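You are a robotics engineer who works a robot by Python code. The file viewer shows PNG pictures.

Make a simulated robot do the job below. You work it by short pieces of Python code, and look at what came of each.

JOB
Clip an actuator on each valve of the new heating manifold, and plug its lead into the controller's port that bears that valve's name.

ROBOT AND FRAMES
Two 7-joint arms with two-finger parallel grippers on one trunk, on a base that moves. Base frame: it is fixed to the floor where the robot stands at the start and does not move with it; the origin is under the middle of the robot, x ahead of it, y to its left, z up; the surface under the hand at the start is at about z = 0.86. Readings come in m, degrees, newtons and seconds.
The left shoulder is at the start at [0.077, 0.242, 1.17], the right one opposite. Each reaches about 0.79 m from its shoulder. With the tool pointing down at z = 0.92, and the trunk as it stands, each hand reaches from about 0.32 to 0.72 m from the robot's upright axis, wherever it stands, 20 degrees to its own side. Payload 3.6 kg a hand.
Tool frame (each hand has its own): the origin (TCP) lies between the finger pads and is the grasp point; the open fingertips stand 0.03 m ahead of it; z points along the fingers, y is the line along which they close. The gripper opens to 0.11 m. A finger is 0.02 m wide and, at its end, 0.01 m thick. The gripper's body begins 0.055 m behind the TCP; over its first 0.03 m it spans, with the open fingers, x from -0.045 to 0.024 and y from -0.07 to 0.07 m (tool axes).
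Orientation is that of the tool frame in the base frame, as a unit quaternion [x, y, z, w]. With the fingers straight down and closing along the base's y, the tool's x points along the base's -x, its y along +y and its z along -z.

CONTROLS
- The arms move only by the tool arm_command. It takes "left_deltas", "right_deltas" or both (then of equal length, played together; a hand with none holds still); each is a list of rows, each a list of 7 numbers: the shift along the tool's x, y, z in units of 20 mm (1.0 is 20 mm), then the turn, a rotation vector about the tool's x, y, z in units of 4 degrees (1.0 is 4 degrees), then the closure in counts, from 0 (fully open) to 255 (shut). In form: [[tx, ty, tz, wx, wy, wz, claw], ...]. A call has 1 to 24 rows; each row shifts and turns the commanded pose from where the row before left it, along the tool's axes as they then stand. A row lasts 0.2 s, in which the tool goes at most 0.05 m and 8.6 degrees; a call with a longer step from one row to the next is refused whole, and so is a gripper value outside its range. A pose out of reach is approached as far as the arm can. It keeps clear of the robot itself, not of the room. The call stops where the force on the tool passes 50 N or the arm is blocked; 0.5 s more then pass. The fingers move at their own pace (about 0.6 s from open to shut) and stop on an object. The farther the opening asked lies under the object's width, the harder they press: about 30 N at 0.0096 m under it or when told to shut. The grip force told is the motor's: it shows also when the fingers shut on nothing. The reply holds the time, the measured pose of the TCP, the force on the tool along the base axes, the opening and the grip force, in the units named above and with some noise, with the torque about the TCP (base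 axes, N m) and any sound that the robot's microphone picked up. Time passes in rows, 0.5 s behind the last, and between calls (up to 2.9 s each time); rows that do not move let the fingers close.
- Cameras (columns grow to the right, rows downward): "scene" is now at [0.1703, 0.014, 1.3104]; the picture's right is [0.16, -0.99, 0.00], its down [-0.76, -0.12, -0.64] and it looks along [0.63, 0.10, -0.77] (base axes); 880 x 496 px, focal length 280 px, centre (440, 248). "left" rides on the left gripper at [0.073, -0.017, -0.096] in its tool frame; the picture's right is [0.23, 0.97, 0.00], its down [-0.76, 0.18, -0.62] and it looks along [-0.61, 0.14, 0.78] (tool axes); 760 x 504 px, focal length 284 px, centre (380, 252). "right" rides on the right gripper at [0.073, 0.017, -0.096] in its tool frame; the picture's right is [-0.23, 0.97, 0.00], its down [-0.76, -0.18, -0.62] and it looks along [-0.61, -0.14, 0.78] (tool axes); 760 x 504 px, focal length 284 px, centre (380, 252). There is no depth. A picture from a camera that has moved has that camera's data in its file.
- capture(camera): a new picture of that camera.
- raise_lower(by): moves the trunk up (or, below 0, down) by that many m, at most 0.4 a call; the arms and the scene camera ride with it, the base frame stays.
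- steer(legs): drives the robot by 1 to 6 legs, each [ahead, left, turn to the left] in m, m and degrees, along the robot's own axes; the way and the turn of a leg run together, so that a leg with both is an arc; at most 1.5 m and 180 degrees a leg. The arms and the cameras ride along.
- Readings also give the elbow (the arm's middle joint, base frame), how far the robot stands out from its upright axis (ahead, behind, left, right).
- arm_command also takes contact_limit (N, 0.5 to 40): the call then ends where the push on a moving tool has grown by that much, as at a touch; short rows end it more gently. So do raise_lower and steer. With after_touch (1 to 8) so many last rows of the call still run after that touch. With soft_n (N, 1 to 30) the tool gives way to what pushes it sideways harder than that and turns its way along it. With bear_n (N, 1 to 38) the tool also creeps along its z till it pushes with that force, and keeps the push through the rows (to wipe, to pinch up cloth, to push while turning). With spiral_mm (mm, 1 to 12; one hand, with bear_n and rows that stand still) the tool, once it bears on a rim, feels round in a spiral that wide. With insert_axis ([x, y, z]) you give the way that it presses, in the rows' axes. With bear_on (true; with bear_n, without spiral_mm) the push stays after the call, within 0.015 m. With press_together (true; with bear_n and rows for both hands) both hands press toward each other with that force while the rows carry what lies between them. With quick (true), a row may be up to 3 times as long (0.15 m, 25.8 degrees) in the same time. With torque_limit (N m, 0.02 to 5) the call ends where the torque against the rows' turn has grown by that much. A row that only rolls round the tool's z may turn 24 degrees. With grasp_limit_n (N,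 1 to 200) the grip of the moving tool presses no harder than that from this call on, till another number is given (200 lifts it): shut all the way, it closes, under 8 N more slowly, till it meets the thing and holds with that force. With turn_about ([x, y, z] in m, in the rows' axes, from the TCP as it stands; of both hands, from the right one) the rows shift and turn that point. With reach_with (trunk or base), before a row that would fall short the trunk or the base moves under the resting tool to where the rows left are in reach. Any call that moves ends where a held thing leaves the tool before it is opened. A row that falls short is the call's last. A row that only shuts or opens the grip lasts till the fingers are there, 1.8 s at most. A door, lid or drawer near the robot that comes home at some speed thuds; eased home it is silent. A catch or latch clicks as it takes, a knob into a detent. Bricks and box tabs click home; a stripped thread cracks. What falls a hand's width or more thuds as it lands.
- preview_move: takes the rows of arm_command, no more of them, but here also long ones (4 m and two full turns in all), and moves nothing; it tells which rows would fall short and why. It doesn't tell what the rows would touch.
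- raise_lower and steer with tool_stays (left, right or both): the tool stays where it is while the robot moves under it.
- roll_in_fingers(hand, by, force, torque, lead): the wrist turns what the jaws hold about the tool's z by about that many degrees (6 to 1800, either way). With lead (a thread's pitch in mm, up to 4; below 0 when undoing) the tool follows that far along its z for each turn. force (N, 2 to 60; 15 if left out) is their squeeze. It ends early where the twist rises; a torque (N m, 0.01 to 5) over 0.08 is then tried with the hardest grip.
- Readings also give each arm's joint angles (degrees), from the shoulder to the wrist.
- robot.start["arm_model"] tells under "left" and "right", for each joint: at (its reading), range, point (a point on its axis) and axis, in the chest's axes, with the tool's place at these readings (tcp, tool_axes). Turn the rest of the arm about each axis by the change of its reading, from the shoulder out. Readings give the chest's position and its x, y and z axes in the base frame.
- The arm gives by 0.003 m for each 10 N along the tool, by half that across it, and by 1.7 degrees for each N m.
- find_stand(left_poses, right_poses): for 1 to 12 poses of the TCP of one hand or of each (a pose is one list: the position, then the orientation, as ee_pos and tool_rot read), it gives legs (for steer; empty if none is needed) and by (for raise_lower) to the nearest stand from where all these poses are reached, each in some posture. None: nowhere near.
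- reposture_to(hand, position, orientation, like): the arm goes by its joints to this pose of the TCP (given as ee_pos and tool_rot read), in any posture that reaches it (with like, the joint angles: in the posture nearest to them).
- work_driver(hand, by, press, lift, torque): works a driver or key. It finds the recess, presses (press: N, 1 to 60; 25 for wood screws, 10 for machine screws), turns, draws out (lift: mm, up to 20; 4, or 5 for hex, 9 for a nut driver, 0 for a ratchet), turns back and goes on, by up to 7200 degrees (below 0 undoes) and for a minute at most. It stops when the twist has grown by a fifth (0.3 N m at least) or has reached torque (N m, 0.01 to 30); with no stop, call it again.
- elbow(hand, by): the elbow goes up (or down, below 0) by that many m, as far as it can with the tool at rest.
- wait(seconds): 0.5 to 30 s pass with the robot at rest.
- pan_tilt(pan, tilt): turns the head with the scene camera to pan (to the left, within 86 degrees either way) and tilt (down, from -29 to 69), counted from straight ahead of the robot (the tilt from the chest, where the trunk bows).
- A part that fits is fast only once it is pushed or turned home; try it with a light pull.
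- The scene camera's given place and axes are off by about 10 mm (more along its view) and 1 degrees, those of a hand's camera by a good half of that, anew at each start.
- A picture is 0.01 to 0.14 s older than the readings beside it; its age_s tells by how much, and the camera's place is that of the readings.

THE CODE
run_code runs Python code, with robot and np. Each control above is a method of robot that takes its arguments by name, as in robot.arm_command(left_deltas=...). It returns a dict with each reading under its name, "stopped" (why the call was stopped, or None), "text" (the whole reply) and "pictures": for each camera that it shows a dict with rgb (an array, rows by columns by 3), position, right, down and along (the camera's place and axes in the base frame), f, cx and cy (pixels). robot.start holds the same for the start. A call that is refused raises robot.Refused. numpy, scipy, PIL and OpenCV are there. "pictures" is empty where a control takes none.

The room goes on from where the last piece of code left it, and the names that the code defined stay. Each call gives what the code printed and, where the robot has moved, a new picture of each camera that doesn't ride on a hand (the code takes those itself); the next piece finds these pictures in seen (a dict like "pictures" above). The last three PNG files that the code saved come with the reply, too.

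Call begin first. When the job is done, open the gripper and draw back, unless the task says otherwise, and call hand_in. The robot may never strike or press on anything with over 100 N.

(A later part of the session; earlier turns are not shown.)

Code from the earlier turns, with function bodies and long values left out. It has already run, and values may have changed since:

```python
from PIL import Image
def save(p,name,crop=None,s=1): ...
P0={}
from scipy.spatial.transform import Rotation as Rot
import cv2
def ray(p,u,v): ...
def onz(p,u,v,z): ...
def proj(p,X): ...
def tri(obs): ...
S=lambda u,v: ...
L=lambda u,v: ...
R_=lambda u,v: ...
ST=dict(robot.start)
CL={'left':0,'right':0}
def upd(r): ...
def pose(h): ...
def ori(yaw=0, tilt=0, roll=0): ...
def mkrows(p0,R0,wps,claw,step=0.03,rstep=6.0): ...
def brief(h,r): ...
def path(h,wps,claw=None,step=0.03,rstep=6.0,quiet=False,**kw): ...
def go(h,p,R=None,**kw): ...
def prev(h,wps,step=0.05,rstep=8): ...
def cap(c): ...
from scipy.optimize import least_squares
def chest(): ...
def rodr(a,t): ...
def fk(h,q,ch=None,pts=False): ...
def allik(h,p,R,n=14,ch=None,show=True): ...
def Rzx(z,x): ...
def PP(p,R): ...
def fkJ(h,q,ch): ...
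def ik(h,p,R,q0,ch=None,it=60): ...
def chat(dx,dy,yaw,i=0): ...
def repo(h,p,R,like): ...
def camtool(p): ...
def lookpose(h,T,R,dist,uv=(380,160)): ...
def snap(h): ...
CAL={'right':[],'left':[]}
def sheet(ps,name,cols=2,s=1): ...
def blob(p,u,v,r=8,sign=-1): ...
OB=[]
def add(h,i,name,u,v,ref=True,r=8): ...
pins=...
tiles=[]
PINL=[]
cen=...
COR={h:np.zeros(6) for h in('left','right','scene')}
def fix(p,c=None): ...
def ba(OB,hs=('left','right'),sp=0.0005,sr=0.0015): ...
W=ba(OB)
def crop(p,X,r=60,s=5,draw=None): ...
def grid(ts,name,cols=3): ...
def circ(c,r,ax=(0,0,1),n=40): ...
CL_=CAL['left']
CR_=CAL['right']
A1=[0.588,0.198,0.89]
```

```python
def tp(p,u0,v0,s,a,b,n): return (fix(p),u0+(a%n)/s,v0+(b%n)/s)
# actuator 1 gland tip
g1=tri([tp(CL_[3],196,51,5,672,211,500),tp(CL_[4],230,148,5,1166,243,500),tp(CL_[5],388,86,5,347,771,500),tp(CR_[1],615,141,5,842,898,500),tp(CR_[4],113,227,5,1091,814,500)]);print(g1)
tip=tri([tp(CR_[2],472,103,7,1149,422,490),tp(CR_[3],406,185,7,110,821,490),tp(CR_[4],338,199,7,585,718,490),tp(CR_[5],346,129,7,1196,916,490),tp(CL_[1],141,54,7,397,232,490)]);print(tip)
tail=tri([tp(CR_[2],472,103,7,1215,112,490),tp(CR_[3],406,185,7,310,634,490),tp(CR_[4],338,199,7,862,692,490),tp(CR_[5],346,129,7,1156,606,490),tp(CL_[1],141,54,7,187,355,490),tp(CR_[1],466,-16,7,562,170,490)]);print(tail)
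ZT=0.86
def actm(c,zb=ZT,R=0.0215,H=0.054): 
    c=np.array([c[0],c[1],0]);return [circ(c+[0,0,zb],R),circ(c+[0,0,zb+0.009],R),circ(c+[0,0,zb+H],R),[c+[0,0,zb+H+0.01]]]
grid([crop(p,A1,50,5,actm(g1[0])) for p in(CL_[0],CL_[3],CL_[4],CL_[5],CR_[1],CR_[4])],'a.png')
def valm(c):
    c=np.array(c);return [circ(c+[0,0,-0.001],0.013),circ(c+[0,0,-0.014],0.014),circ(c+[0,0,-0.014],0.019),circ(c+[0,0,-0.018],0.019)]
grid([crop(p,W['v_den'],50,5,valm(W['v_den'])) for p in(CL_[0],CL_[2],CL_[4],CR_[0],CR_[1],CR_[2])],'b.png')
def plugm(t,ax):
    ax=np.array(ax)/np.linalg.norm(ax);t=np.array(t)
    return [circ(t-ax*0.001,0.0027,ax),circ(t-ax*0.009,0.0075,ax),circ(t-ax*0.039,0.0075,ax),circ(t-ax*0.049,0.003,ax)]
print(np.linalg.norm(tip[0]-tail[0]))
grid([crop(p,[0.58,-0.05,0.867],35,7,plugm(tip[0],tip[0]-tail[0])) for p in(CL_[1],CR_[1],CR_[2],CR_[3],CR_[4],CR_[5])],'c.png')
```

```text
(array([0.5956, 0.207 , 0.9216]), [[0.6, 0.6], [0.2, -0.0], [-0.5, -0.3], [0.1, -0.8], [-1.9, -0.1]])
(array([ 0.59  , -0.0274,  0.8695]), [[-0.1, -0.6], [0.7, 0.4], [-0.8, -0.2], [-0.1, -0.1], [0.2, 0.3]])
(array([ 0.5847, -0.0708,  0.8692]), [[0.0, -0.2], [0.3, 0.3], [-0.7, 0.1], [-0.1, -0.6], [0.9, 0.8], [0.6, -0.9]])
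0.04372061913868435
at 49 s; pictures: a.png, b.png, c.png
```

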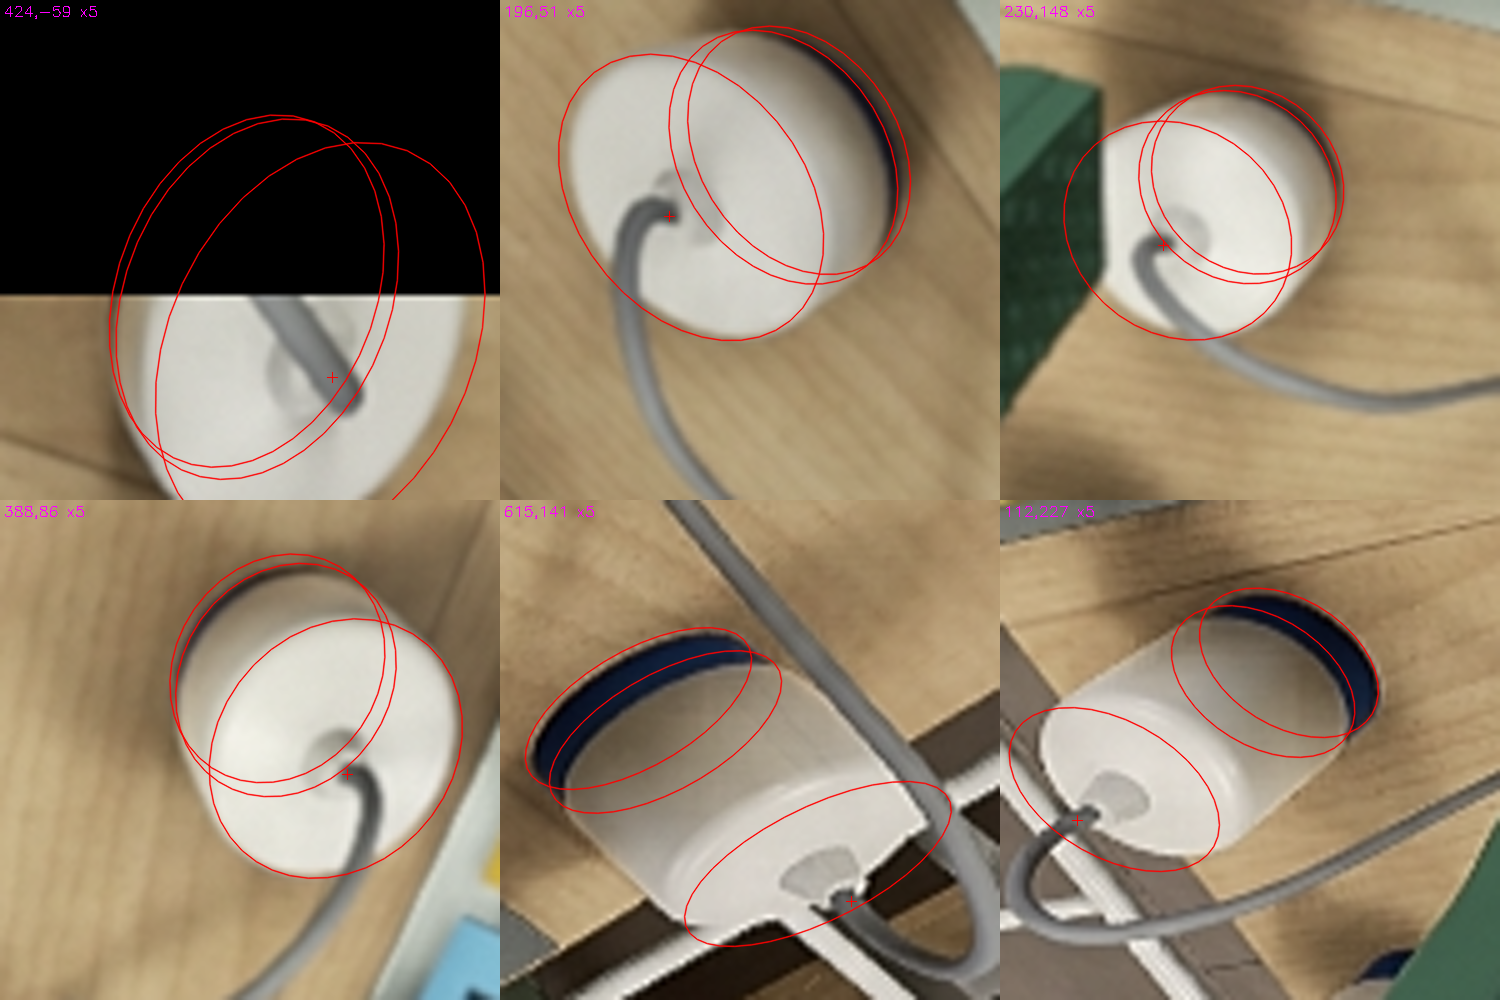

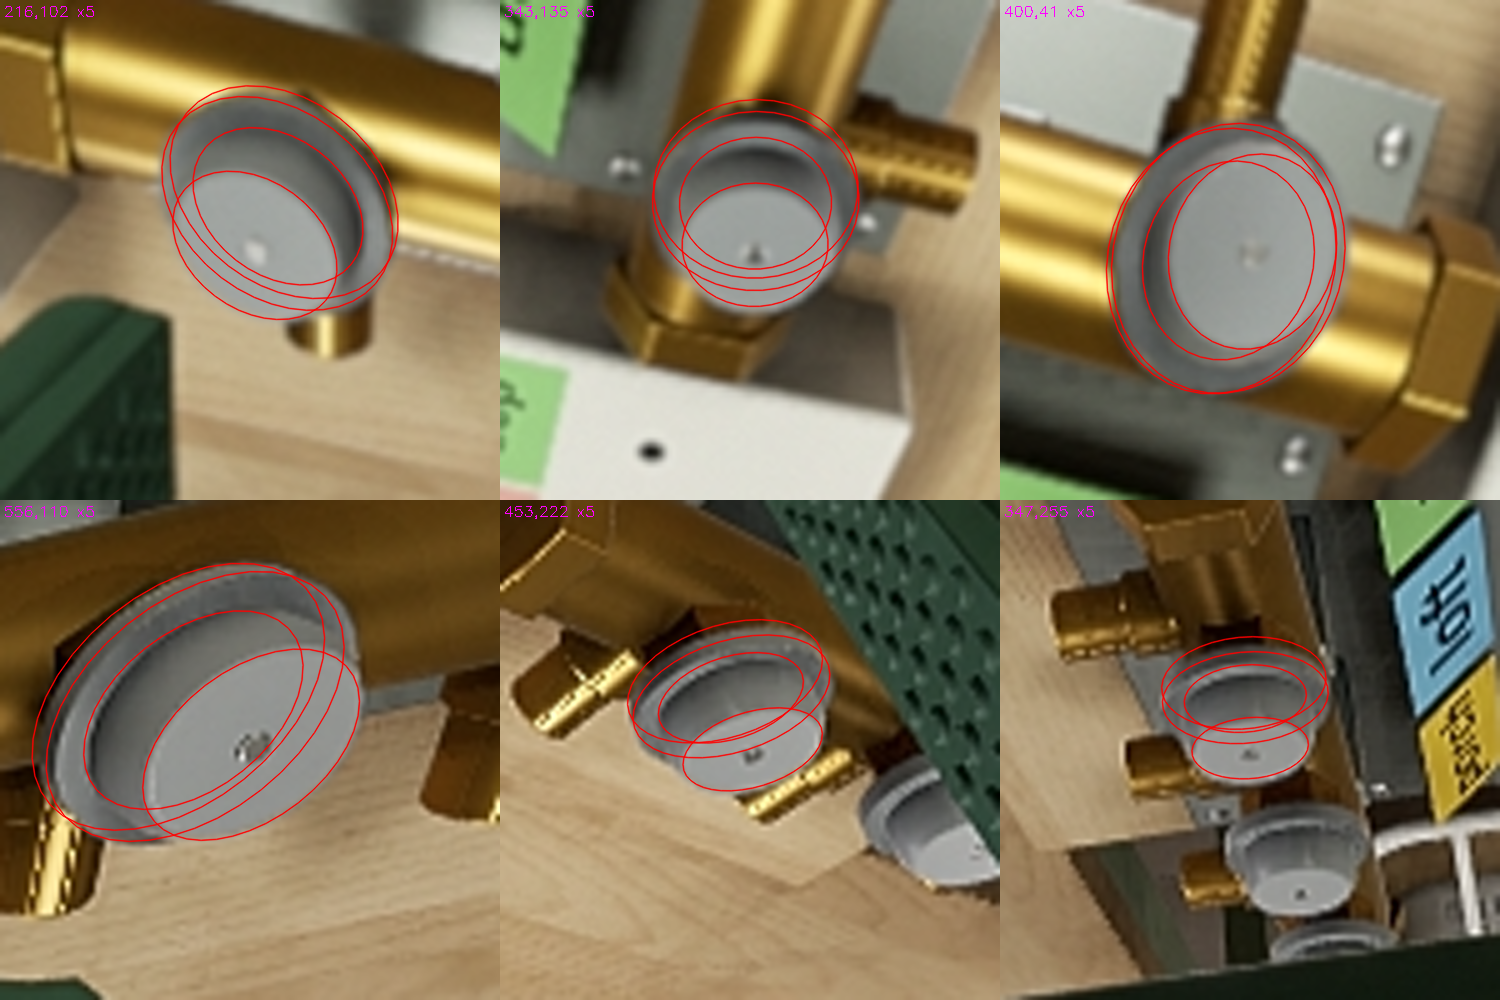

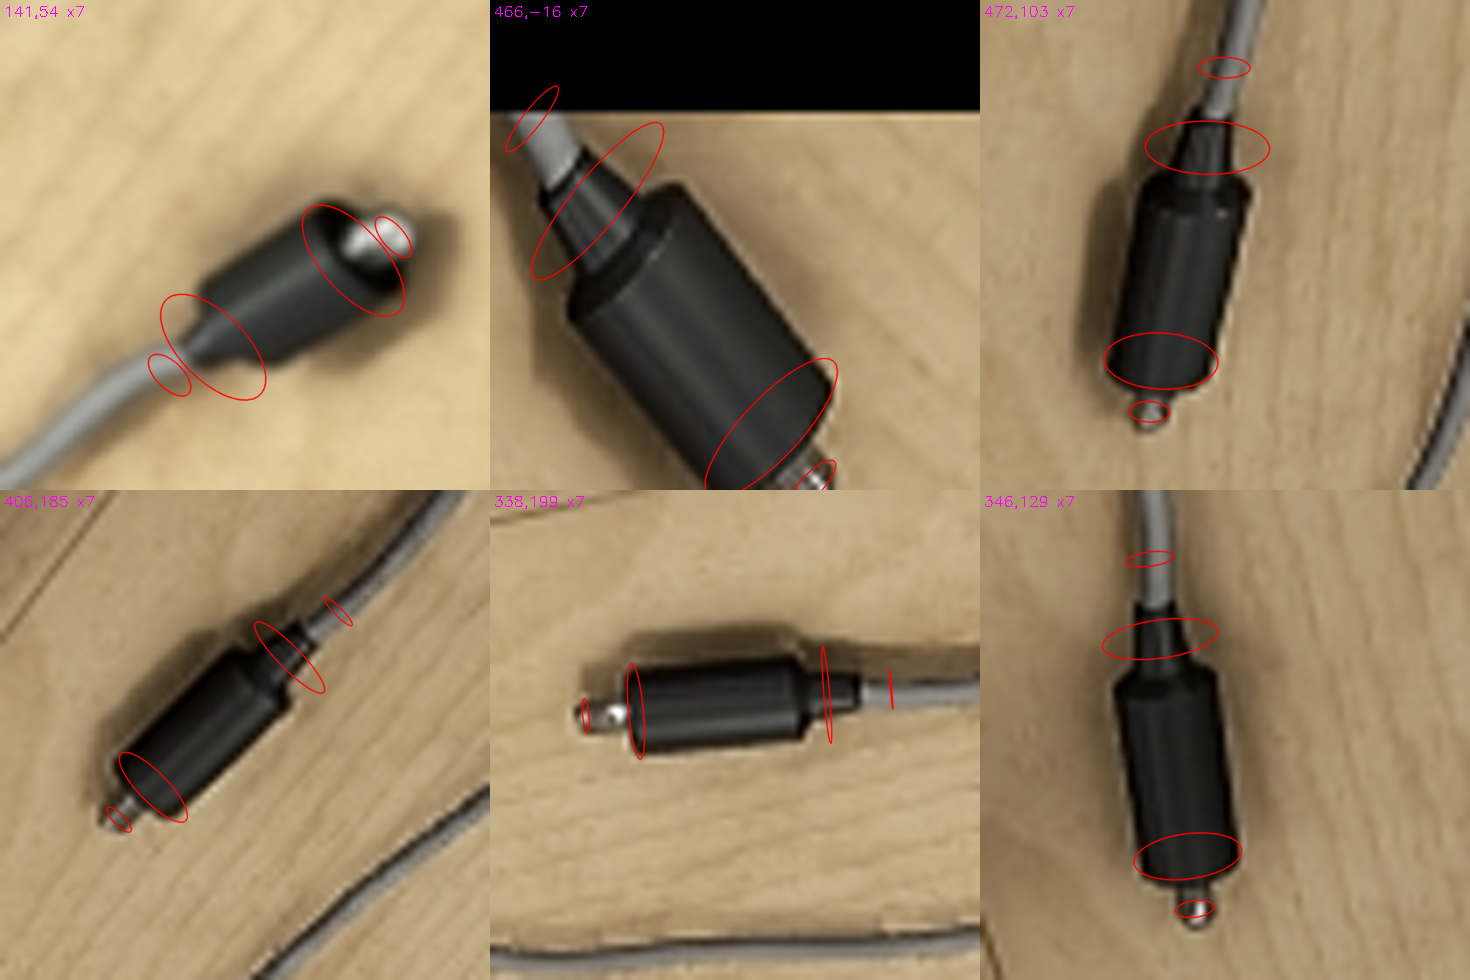

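```python
ZT=0.862
def cnt(w): return float(np.clip(255*(1-w/0.110),0,255))
UP=np.array([0,0,1.])
def plug_grasp(tip,ax,a=30,back=0.0205,clear=0.0007):
    ax=np.array([ax[0],ax[1],0.]);ax/=np.linalg.norm(ax);a=np.radians(a)
    z=np.sin(a)*ax-np.cos(a)*UP;x=-np.cos(a)*ax-np.sin(a)*UP
    c=np.array(tip)-back*ax;c[2]=ZT+0.01*np.sin(a)+clear
    return c-0.03*z,Rzx(z,x)
def settle(h,p,R=None,n=2,tol=0.0006,**kw):
    for i in range(n):
        ps=[];
        upd(robot.wait(seconds=0.5));p0,R0=pose(h)
        if np.linalg.norm(p0-p)<tol and (R is None or np.degrees((R0.inv()*R).magnitude())<0.3):break
        go(h,p,R,quiet=True,**kw)
    print('settled',h,(pose(h)[0]-p)*1000,None if R is None else np.degrees((pose(h)[1].inv()*R).magnitude()).round(2))
def plugm(t,ax):
    ax=np.array(ax)/np.linalg.norm(ax);t=np.array(t)
    return [circ(t,0.0027,ax),circ(t-ax*0.0075,0.0065,ax),circ(t-ax*0.034,0.0065,ax),circ(t-ax*0.0437,0.0027,ax)]
T1,AX1=tip[0],(tip[0]-tail[0])/np.linalg.norm(tip[0]-tail[0])
gp,gR=plug_grasp(T1,AX1);print(gp)
path('right',[(gp+[0,-0.01,0.10],gR),(gp+[0,0,0.03],gR)],claw=cnt(0.036))
settle('right',gp+[0,0,0.03],gR)
p=cap('right');PG1=p
grid([crop(p,T1-0.02*AX1,110,4,plugm(T1,AX1))],'a.png',1)
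p=cap('left');save(p,'b.png',None,1.5)
```

```text
[ 0.5857 -0.0627  0.8937]
right t 51.3 p [ 0.5842 -0.0639  0.9214] z [ 0.056  0.49  -0.87 ] x [-0.101 -0.864 -0.493] F [-0.5, 0.3, -0.3] w 0.0353 g 0.1 stop None
    right joints allow a turn about the tool's z of: [180.0, -170.0]
settled right [ 0.565   0.3542 -0.2808] 0.3
at 53 s; pictures: scene, a.png, b.png
```

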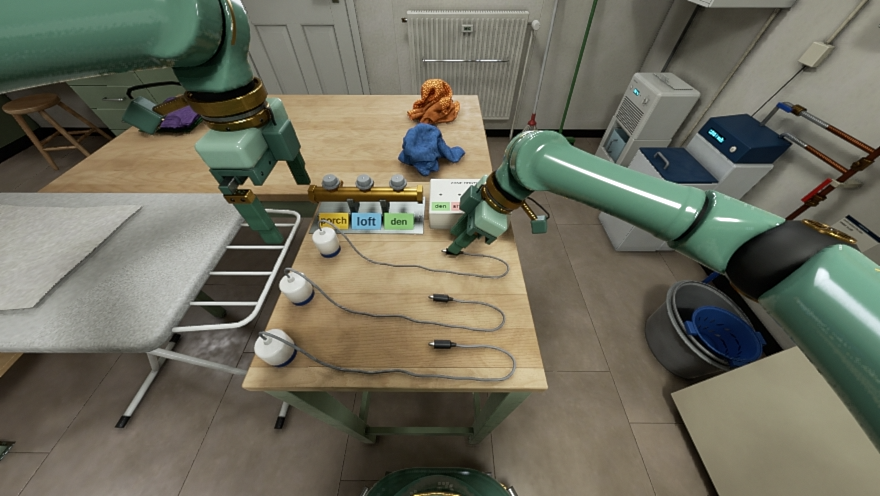

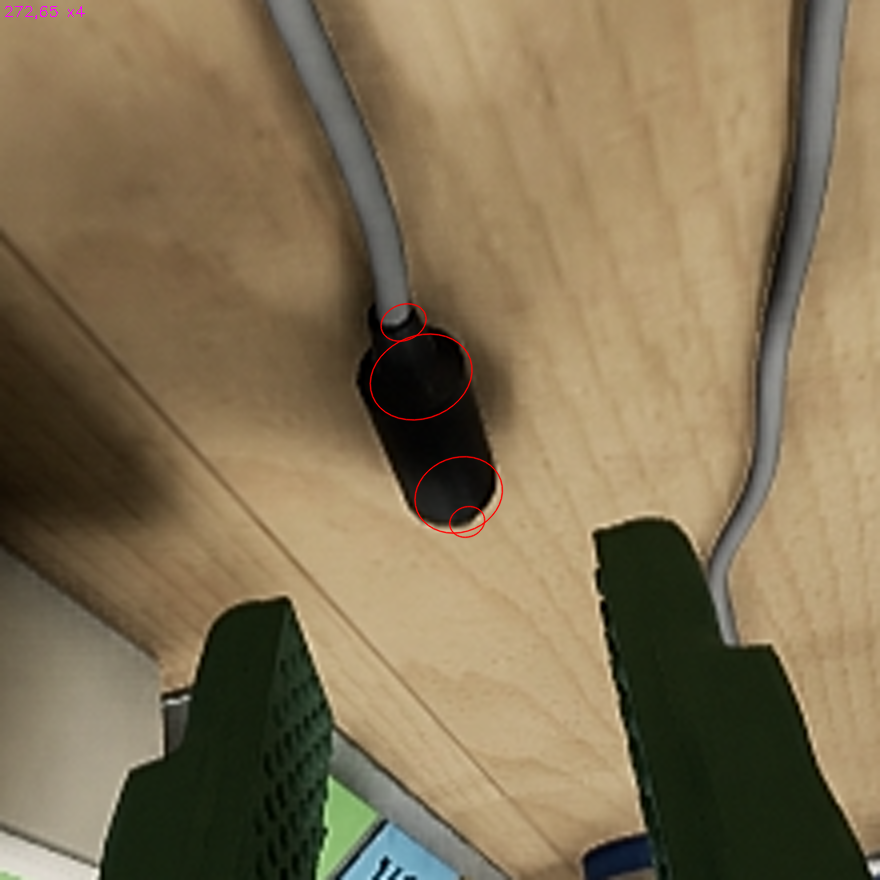

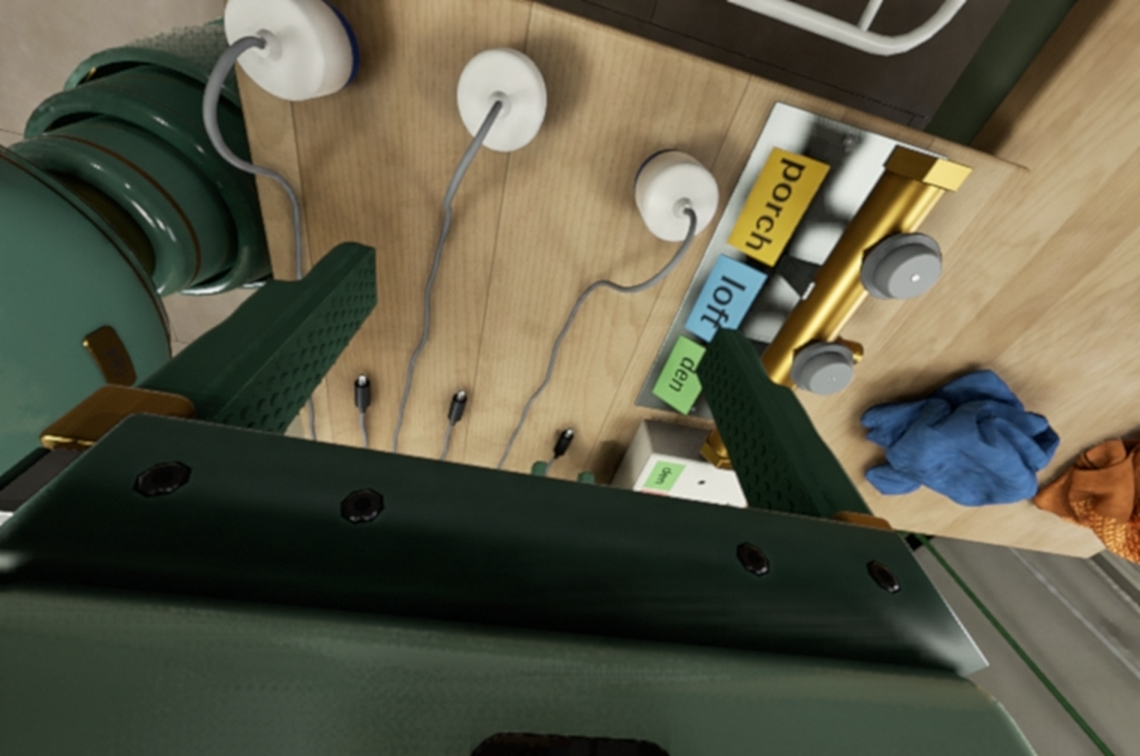

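```python
go('right',gp+[0,0,0.007],gR,step=0.008)
r=go('right',gp+[0,0,-0.005],gR,step=0.0006,contact_limit=3)
upd(robot.wait(seconds=0.6));print(pose('right')[0]-gp,ST['right_wrist_force'])
p=cap('right')
grid([crop(p,T1-0.02*AX1,80,5,plugm(T1,AX1))],'a.png',1)
```

```text
right t 54.6 p [ 0.5859 -0.065   0.9006] z [ 0.068  0.498 -0.865] x [-0.106 -0.858 -0.502] F [0.0, -0.9, 0.0] w 0.0353 g 0.0 stop None
    right joints allow a turn about the tool's z of: [180.0, -170.0]
right t 59.6 p [ 0.5847 -0.0621  0.8915] z [ 0.06   0.499 -0.865] x [-0.097 -0.859 -0.502] F [0.0, 0.2, 1.8] w 0.0352 g 0.1 stop stopped in row 21 (right hand): the force on the tool changed by as much as was asked; the commanded pose now lies on the row's line, as far along as the tool got
    right joints allow a turn about the tool's z of: [220.0, -170.0] | stopped in row 21 (right hand): the force on the tool changed by as much as was asked; the commanded pose now lies on the row's line, as far along as the tool got
[-0.001   0.0005 -0.0022] [0.6, 0.2, 0.1]
at 60 s; pictures: scene, a.png
```

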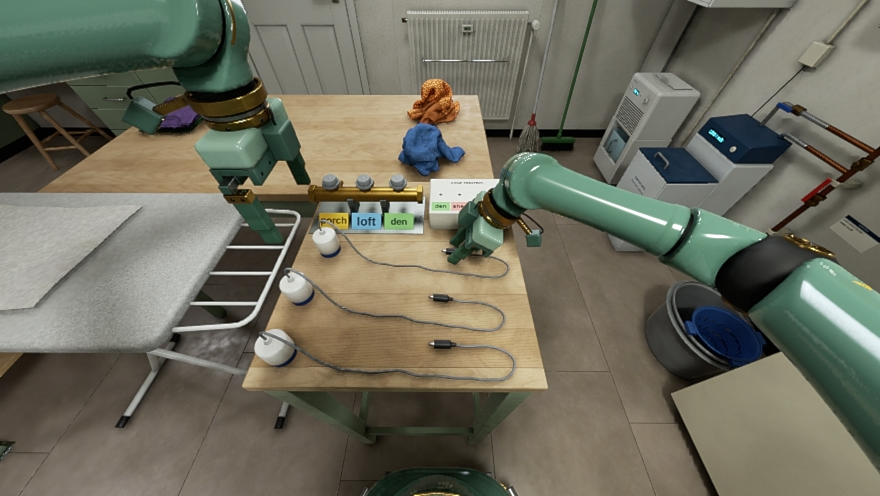

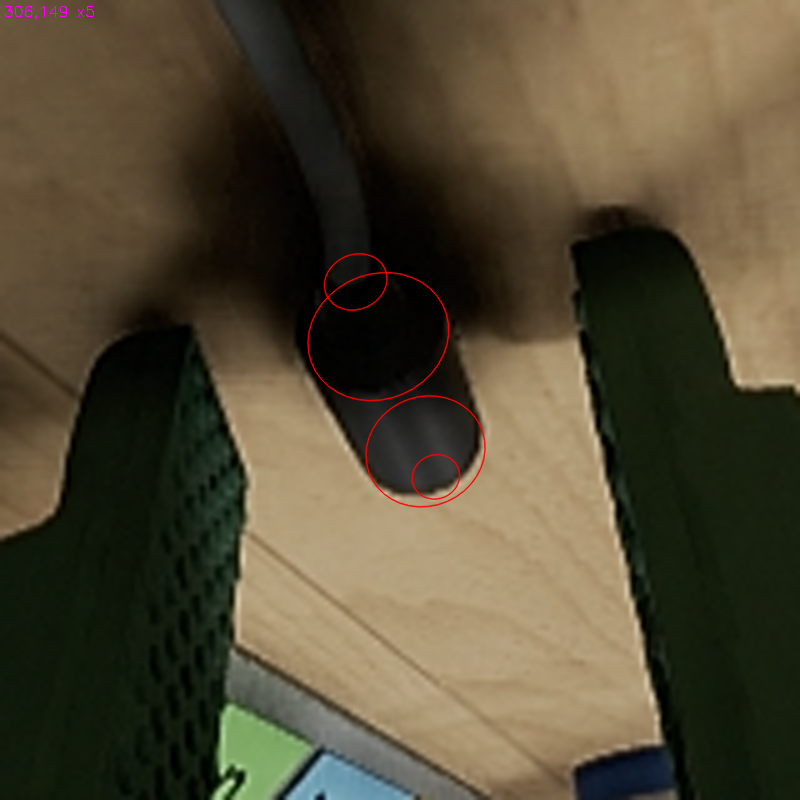

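```python
def grip(h,c,n=1,**kw):
    CL[h]=c;r=upd(robot.arm_command(**{h+'_deltas':[[0,0,0,0,0,0,c]]*n},**kw));brief(h,r);return r
def rel(h,d,claw=None,step=0.01,**kw):
    p,R=pose(h);return go(h,p+np.array(d),R,claw=claw,step=step,**kw)
rel('right',[0,0,0.0004])
grip('right',cnt(0.018));grip('right',255,3)
rel('right',[0,0,0.05],step=0.008)
p=snap('right')
grid([crop(p,pose('right')[0]+pose('right')[1].apply([0,0,0.03]),80,5)],'a.png',1)
```

```text
right t 60.7 p [ 0.5848 -0.0622  0.8918] z [ 0.06   0.499 -0.865] x [-0.097 -0.859 -0.502] F [0.3, -0.6, 0.1] w 0.0354 g 0.1 stop None
    right joints allow a turn about the tool's z of: [220.0, -170.0]
right t 61.3 p [ 0.5859 -0.0623  0.8927] z [ 0.06   0.499 -0.865] x [-0.097 -0.859 -0.502] F [-0.1, 0.7, 0.6] w 0.0188 g 0.0 stop None
    right joints allow a turn about the tool's z of: [220.0, -170.0]
right t 62.3 p [ 0.586  -0.0627  0.8903] z [ 0.06   0.496 -0.866] x [-0.098 -0.861 -0.5  ] F [-0.5, -0.4, 0.4] w 0.0126 g 30.1 stop None
    right joints allow a turn about the tool's z of: [220.0, -170.0]
right t 64.1 p [ 0.5845 -0.0618  0.9415] z [ 0.06   0.496 -0.866] x [-0.098 -0.861 -0.5  ] F [-0.2, -0.4, -0.4] w 0.0126 g 30.4 stop None
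    right joints allow a turn about the tool's z of: [220.0, -170.0]
at 65 s; pictures: scene, a.png
```

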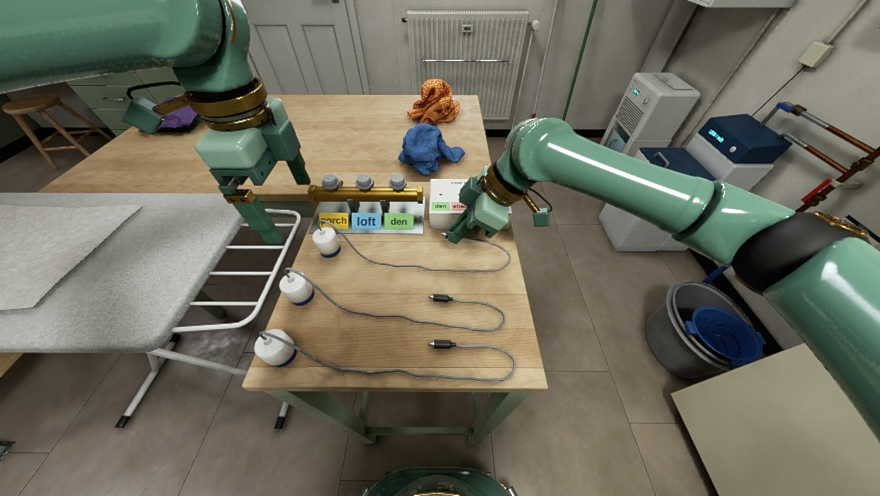

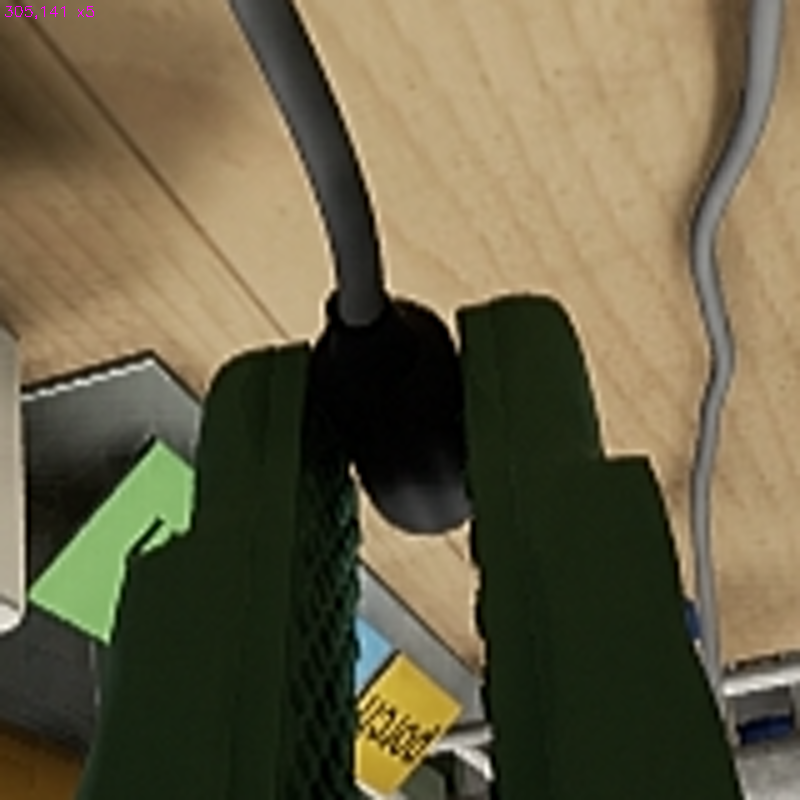

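```python
def avg(h,n=4):
    ps=[];qs=[]
    for i in range(n):
        upd(robot.wait(seconds=0.5));p,R=pose(h);ps.append(p);qs.append(R.as_quat())
    p=np.mean(ps,0);R=Rot.from_quat(qs).mean();ST[h+'_ee_pos']=p.tolist();ST[h+'_tool_rot']=R.as_quat().tolist();return p,R,np.std(ps,0)
def settle(h,p,R,n=2,tol=0.0005,na=4):
    for i in range(n+1):
        p0,R0,sd=avg(h,na)
        if i==n or(np.linalg.norm(p0-p)<tol and np.degrees((R0.inv()*R).magnitude())<0.25):break
        go(h,p,R,quiet=True)
    print('settled',h,(p0-p)*1000,np.degrees((R0.inv()*R).magnitude()).round(2),'sd',sd*1000)
_brief=brief
def brief(h,r):
    p,R=pose(h)
    print(h,'t',r.get('clock'),'p',p,'z',R.apply([0,0,1]).round(3),'F',ST[h+'_wrist_force'],'w',ST[h+'_width'],'g',ST[h+'_finger_force'])
    ex=[l for l in r['text'].split('\n') if 'joints allow' not in l and not any(l.startswith(k) for k in('clock','left_','right_','trunk travel','robot x','stands out','chest','head pan'))]
    if ex: print('   ',' | '.join(ex))
def actm(c,zb=0.8615,R=0.021,H=0.049):
    c=np.array([c[0],c[1],0]);return [circ(c+[0,0,zb],R),circ(c+[0,0,zb+H-0.002],R),circ(c+[0,0,zb+H],0.005),[c+[0,0,zb+0.060]]]
A1=np.array([0.5956,0.207,0.910]);RL=ori(-90)
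go('left',A1+[0,0,0.08],RL,claw=cnt(0.062))
settle('left',A1+[0,0,0.08],RL)
p=cap('left')
grid([crop(p,A1,110,4,actm(A1))],'a.png',1)
```

```text
left t 65.9 p [0.5942 0.2081 0.9905] z [-0.004 -0.001 -1.   ] F [0.2, 0.5, -1.0] w 0.0617 g 0.1
settled left [-0.1   0.15 -0.2 ] 0.11 sd [0.   0.05 0.  ]
at 73 s; pictures: scene, a.png
```

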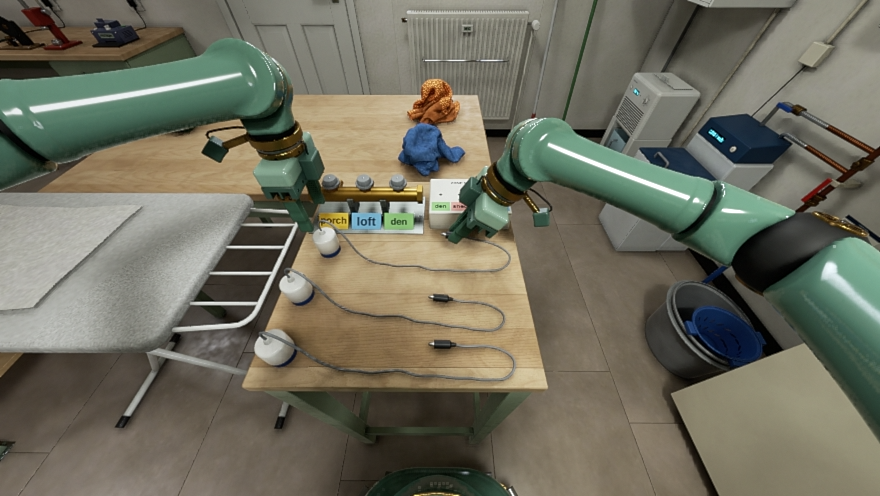

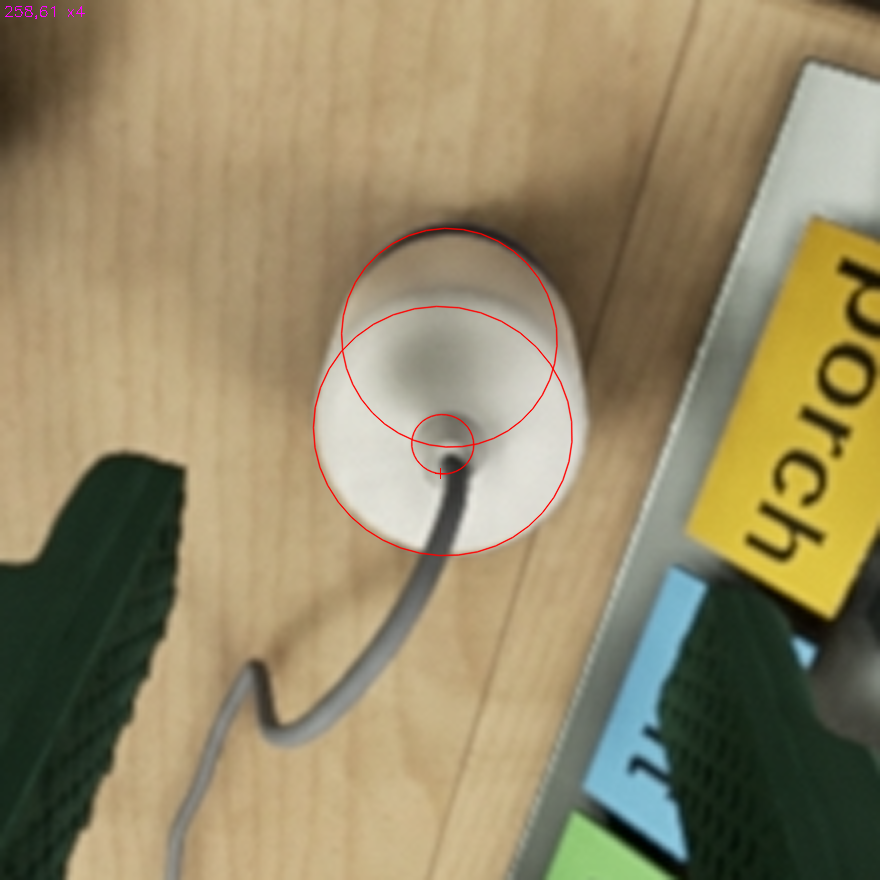

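```python
def settle(h,p,R,n=2,tol=0.0005):
    for i in range(n+1):
        upd(robot.wait(seconds=1.0));p0,R0=pose(h)
        if i==n or(np.linalg.norm(p0-p)<tol and np.degrees((R0.inv()*R).magnitude())<0.25):break
        go(h,p,R,quiet=True)
    print('settled',h,(p0-p)*1000,np.degrees((R0.inv()*R).magnitude()).round(2),'F',ST[h+'_wrist_force'])
def actm(c,zb=0.8605,R=0.022,H=0.050):
    c=np.array([c[0],c[1],0]);return [circ(c+[0,0,zb],R-0.0005),circ(c+[0,0,zb+H-0.003],R),circ(c+[0,0,zb+H],0.005),[c+[0,0,zb+0.060]]]
A1=np.array([0.5967,0.2075,0.910])
go('left',A1,RL,step=0.005,contact_limit=5)
settle('left',A1,RL)
p=cap('left')
grid([crop(p,A1,130,3,actm(A1))],'a.png',1)
```

```text
left t 76.7 p [0.5977 0.2051 0.9086] z [ 0.003  0.008 -1.   ] F [-0.4, 0.3, -0.8] w 0.0617 g 0.1
settled left [-0.9  1.1 -0.2] 0.23 F [1.5, -0.3, -0.1]
at 81 s; pictures: scene, a.png
```

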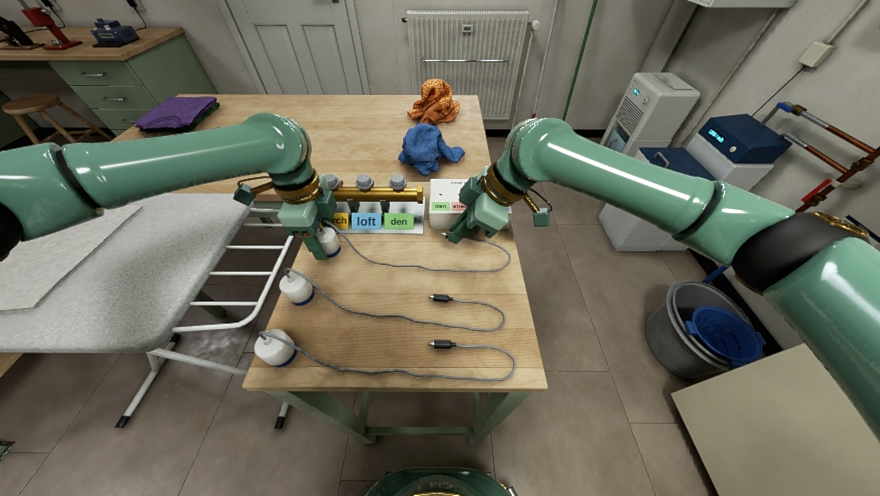

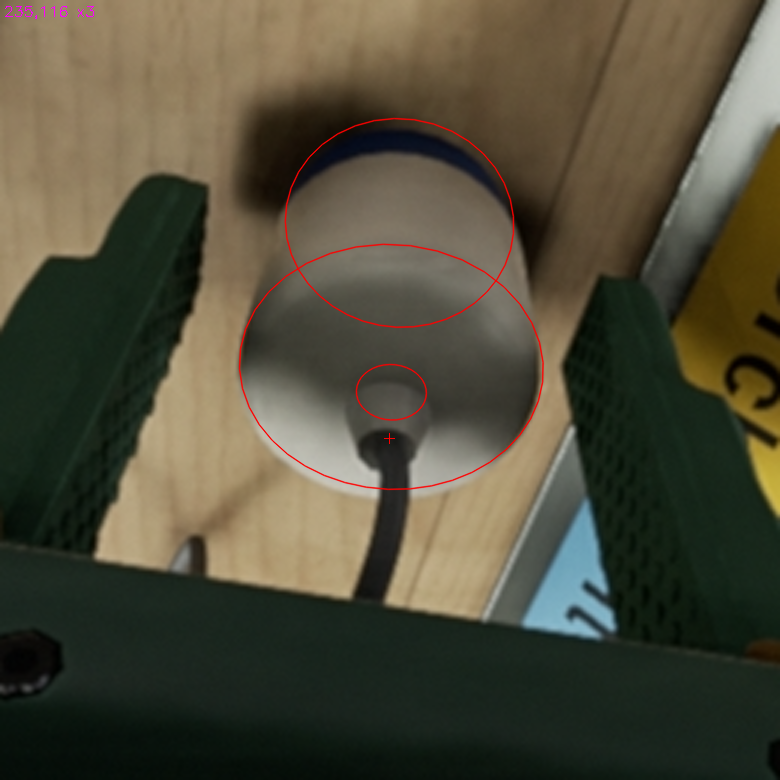

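```python
for i in range(4):
    upd(robot.wait(seconds=1.0));print(pose('left')[0]-A1,ST['chest position'])
def fing(p,w):
    out=[]
    for s in(-1,1): out.append(p['tp']+p['tR'].apply([[0.01,s*w/2,0],[0.01,s*w/2,0.03],[-0.01,s*w/2,0.03],[-0.01,s*w/2,0]]))
    return out
p=cap('left');pr=cap('right')
ts=[]
for q,w in((p,0.0617),(CL_[4],0.1102),(PG1,0.0353),(CR_[4],0.1102)):
    f=fing(q,w)
    for k in(0,1): ts.append(crop(q,(f[k][1]+f[k][2])/2,30,6,f))
grid(ts,'a.png',4)
```

```text
[-0.0009  0.001  -0.0002] [0.1168, -0.0195, 1.1735]
[-0.0009  0.001  -0.0002] [0.1168, -0.0195, 1.1735]
[-0.0009  0.001  -0.0002] [0.1168, -0.0195, 1.1735]
[-0.0009  0.001  -0.0002] [0.1168, -0.0195, 1.1735]
at 85 s; pictures: scene, a.png
```

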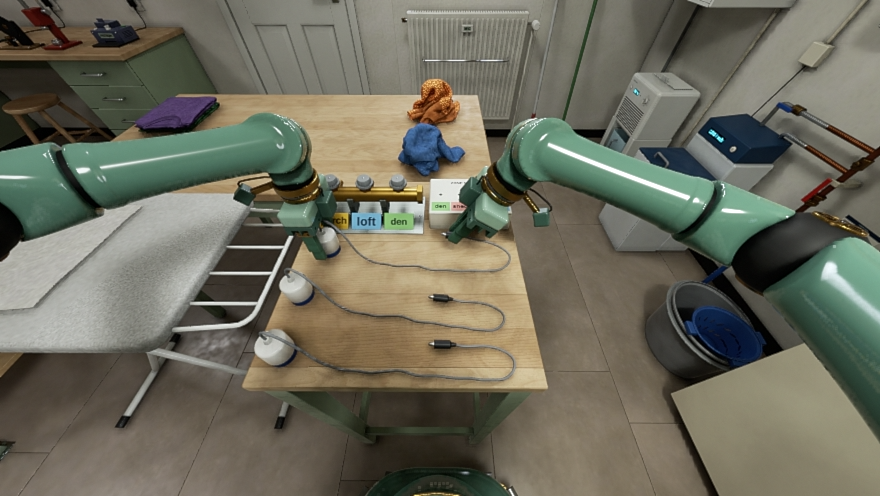

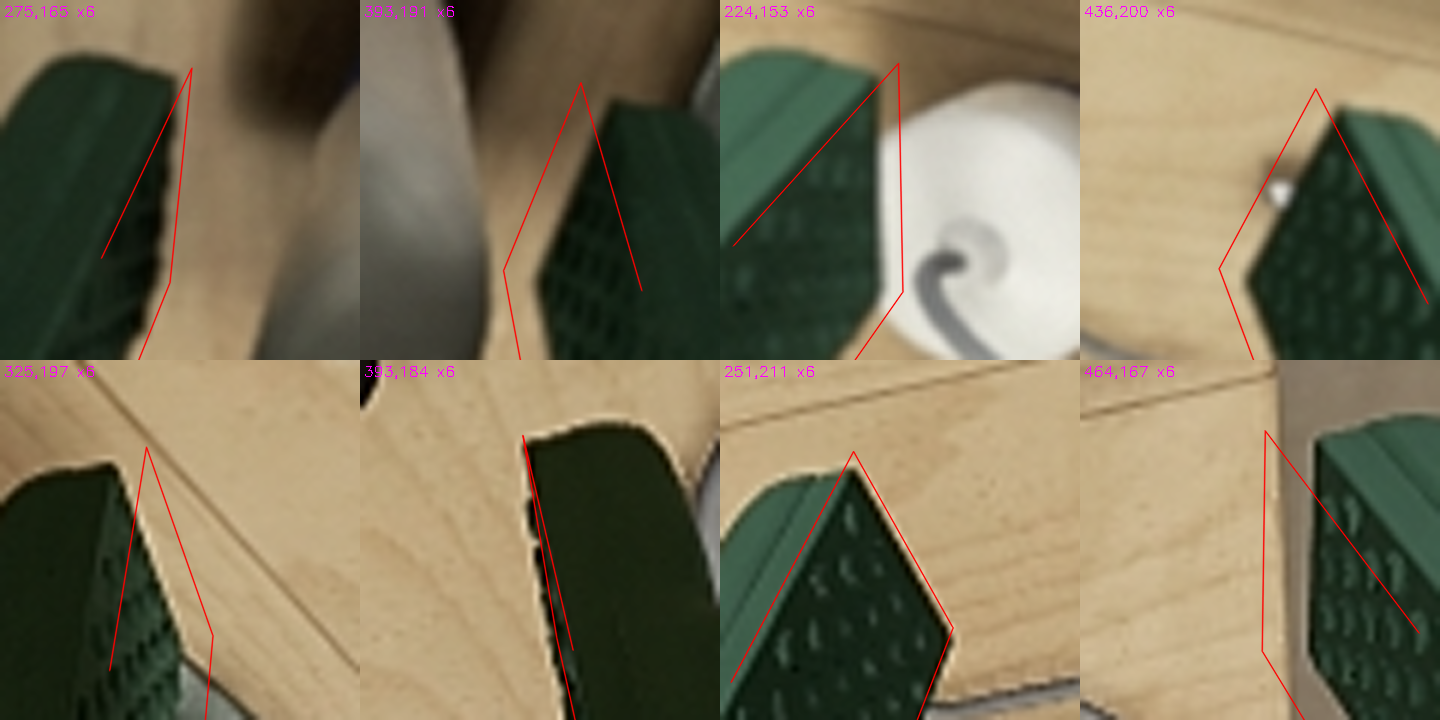

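```python
import copy
C0=copy.deepcopy(COR)
print('camera places, no pose freedom');W1=ba(OB,sp=1e-6,sr=1e-6)
C1=copy.deepcopy(COR)
MT={}
for h,extra in(('left',[p,P0['left']]),('right',[pr,PG1,P0['right']])):
    cs=[camtool(q) for q in CAL[h]+extra];MT[h]=(np.mean([c[0] for c in cs],0),Rot.from_matrix([c[1] for c in cs]).mean());print(h,MT[h][0],np.std([c[0] for c in cs],0),MT[h][1].as_matrix())
def fromtool(q):
    t,Rc=MT[q['cam']];R=(q['tR']*Rc).as_matrix();o=dict(q);o.update(position=q['tp']+q['tR'].apply(t),right=R[:,0],down=R[:,1],along=R[:,2]);return o
mp={id(q):fromtool(q) for h in CAL for q in CAL[h]}
print('tool readings, no pose freedom');W2=ba([(o[0],mp[id(o[1])],*o[2:]) for o in OB],sp=1e-6,sr=1e-6)
COR=C0
for k in W:print(k,W[k],W1[k],W2[k])
```

```text
camera places, no pose freedom
rms px 0.5331058904326503
left [4.353  3.0922 2.1213] [ 0.4275  1.013  -0.7298] sd [0.3434 0.55   0.5169] [0.0932 0.0555 0.0456]
right [-2.4004 -2.8619  2.9699] [ 0.407  -0.3014  0.2914] sd [0.3691 0.5852 0.5826] [0.127  0.0681 0.0541]
pose dev mm [0. 0. 0. 0. 0. 0.]
left [ 0.0726 -0.0169 -0.0961] [0.0011 0.0003 0.0008] [[ 0.227  -0.7611 -0.6077]
 [ 0.9739  0.1778  0.141 ]
 [ 0.0007 -0.6238  0.7816]]
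right [ 0.0733  0.0172 -0.0967] [0.0005 0.001  0.0008] [[-0.2271 -0.7618 -0.6067]
 [ 0.9739 -0.1774 -0.1417]
 [ 0.0003 -0.623   0.7822]]
tool readings, no pose freedom
rms px 0.6912690918188824
left [3.8656 0.6756 4.5613] [ 0.2395  1.113  -0.6414] sd [0.3941 0.6229 0.536 ] [0.1015 0.0618 0.0469]
right [-2.2908 -4.5753  5.4827] [ 0.3146 -0.2216  0.3014] sd [0.3263 0.6316 0.6145] [0.1379 0.0616 0.0586]
pose dev mm [0. 0. 0. 0. 0. 0.]
p_den [ 0.7168 -0.0236  0.9121] [ 0.7169 -0.0237  0.9112] [ 0.7168 -0.0228  0.9095]
p_loft [ 0.717  -0.15    0.9121] [ 0.7172 -0.1501  0.9117] [ 0.717  -0.1492  0.9089]
p_porch [ 0.7169 -0.1078  0.912 ] [ 0.7171 -0.1078  0.9112] [ 0.7169 -0.1069  0.9089]
p_shed [ 0.7168 -0.0657  0.9121] [ 0.717  -0.0657  0.9114] [ 0.7169 -0.065   0.909 ]
v_den [0.7166 0.0685 0.9561] [0.7165 0.0684 0.9553] [0.7166 0.0691 0.9534]
v_loft [0.7167 0.1408 0.9561] [0.7165 0.1407 0.9554] [0.7166 0.1413 0.9536]
v_porch [0.7166 0.2126 0.9561] [0.7163 0.2125 0.9564] [0.717  0.2122 0.9537]
at 85 s; pictures: none, as the robot has not moved
```

```python
MT['left']=(np.array([0.073,-0.017,-0.096]),MT['left'][1]);MT['right']=(np.array([0.073,0.017,-0.096]),MT['right'][1])
for h in('left','right'): COR[h]=COR[h].copy();COR[h][:3]+=MT[h][1].inv().apply([0,0,0.0015])
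for k in W: W[k]=W[k]-[0,0,0.0015]
ZT=0.8605
def intool(q):
    t,Rc=MT[q['cam']];R=Rc.as_matrix();o=dict(q);o.update(position=t,right=R[:,0],down=R[:,1],along=R[:,2],tp=np.zeros(3),tR=Rot.identity());return o
def both(q):
    a=fromtool(q);o=dict(q);o['position']=(a['position']+q['position'])/2
    R=Rot.from_matrix([np.c_[x['right'],x['down'],x['along']] for x in(a,q)]).mean().as_matrix();o.update(right=R[:,0],down=R[:,1],along=R[:,2]);return o
def actt(c,ax=(0,0,1),R=0.022,H=0.050):
    c=np.array(c);ax=np.array(ax,float);ax/=np.linalg.norm(ax)
    return [circ(c,R-0.0005,ax),circ(c-ax*(H-0.003),R,ax),circ(c-ax*H,0.0055,ax),circ(c-ax*0.0595,0.0033,ax)]
grid([crop(intool(p),[0,0,0.02],80,4,actt([dx,0.0003,0.0495])) for dx in(-0.002,-0.001,0)],'a.png',3)
```

```text
at 85 s; pictures: a.png
```

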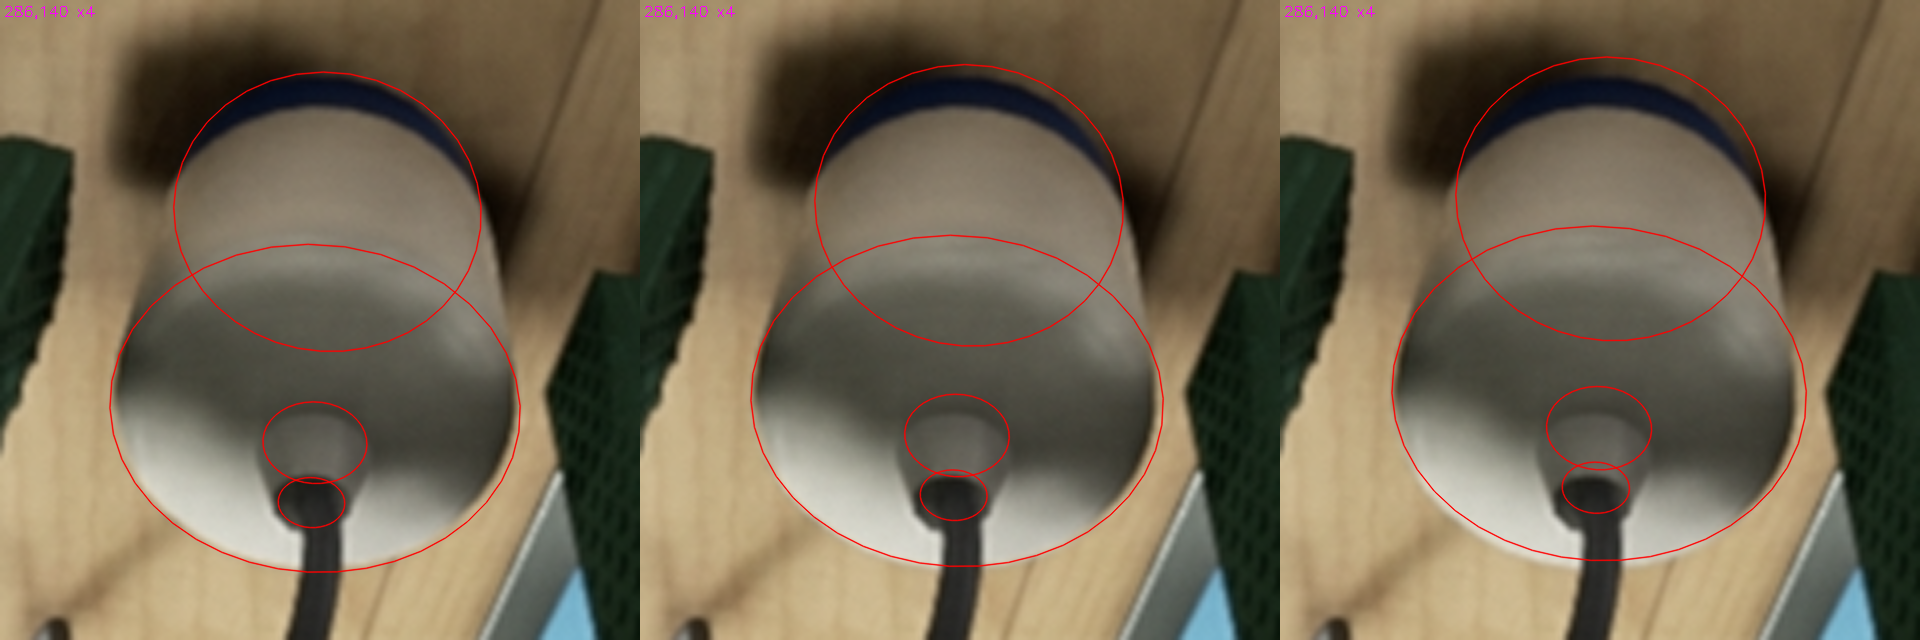

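```python
rel('left',[0,-0.002,0])
grip('left',cnt(0.049));grip('left',255,4)
rel('left',[0,0,0.04],step=0.008)
p=snap('left');LG1=p
grid([crop(intool(p),[0,0,0.02],90,4,actt([0,0,0.0495],R=0.0215))],'a.png',1)
```

```text
left t 85.3 p [0.5956 0.2064 0.9089] z [ 0.003 -0.003 -1.   ] F [0.7, -0.1, -0.1] w 0.0617 g 0.1
left t 86.0 p [0.5958 0.2064 0.9087] z [ 0.001 -0.001 -1.   ] F [-0.8, 1.1, 1.1] w 0.0489 g 0.0
left t 87.2 p [0.5956 0.2065 0.9089] z [ 0.001 -0.001 -1.   ] F [0.8, 0.6, 0.6] w 0.0422 g 30.1
left t 88.9 p [0.5963 0.2063 0.9504] z [-0.001 -0.001 -1.   ] F [0.4, -0.3, -1.3] w 0.0422 g 30.2
at 89 s; pictures: scene, a.png
```

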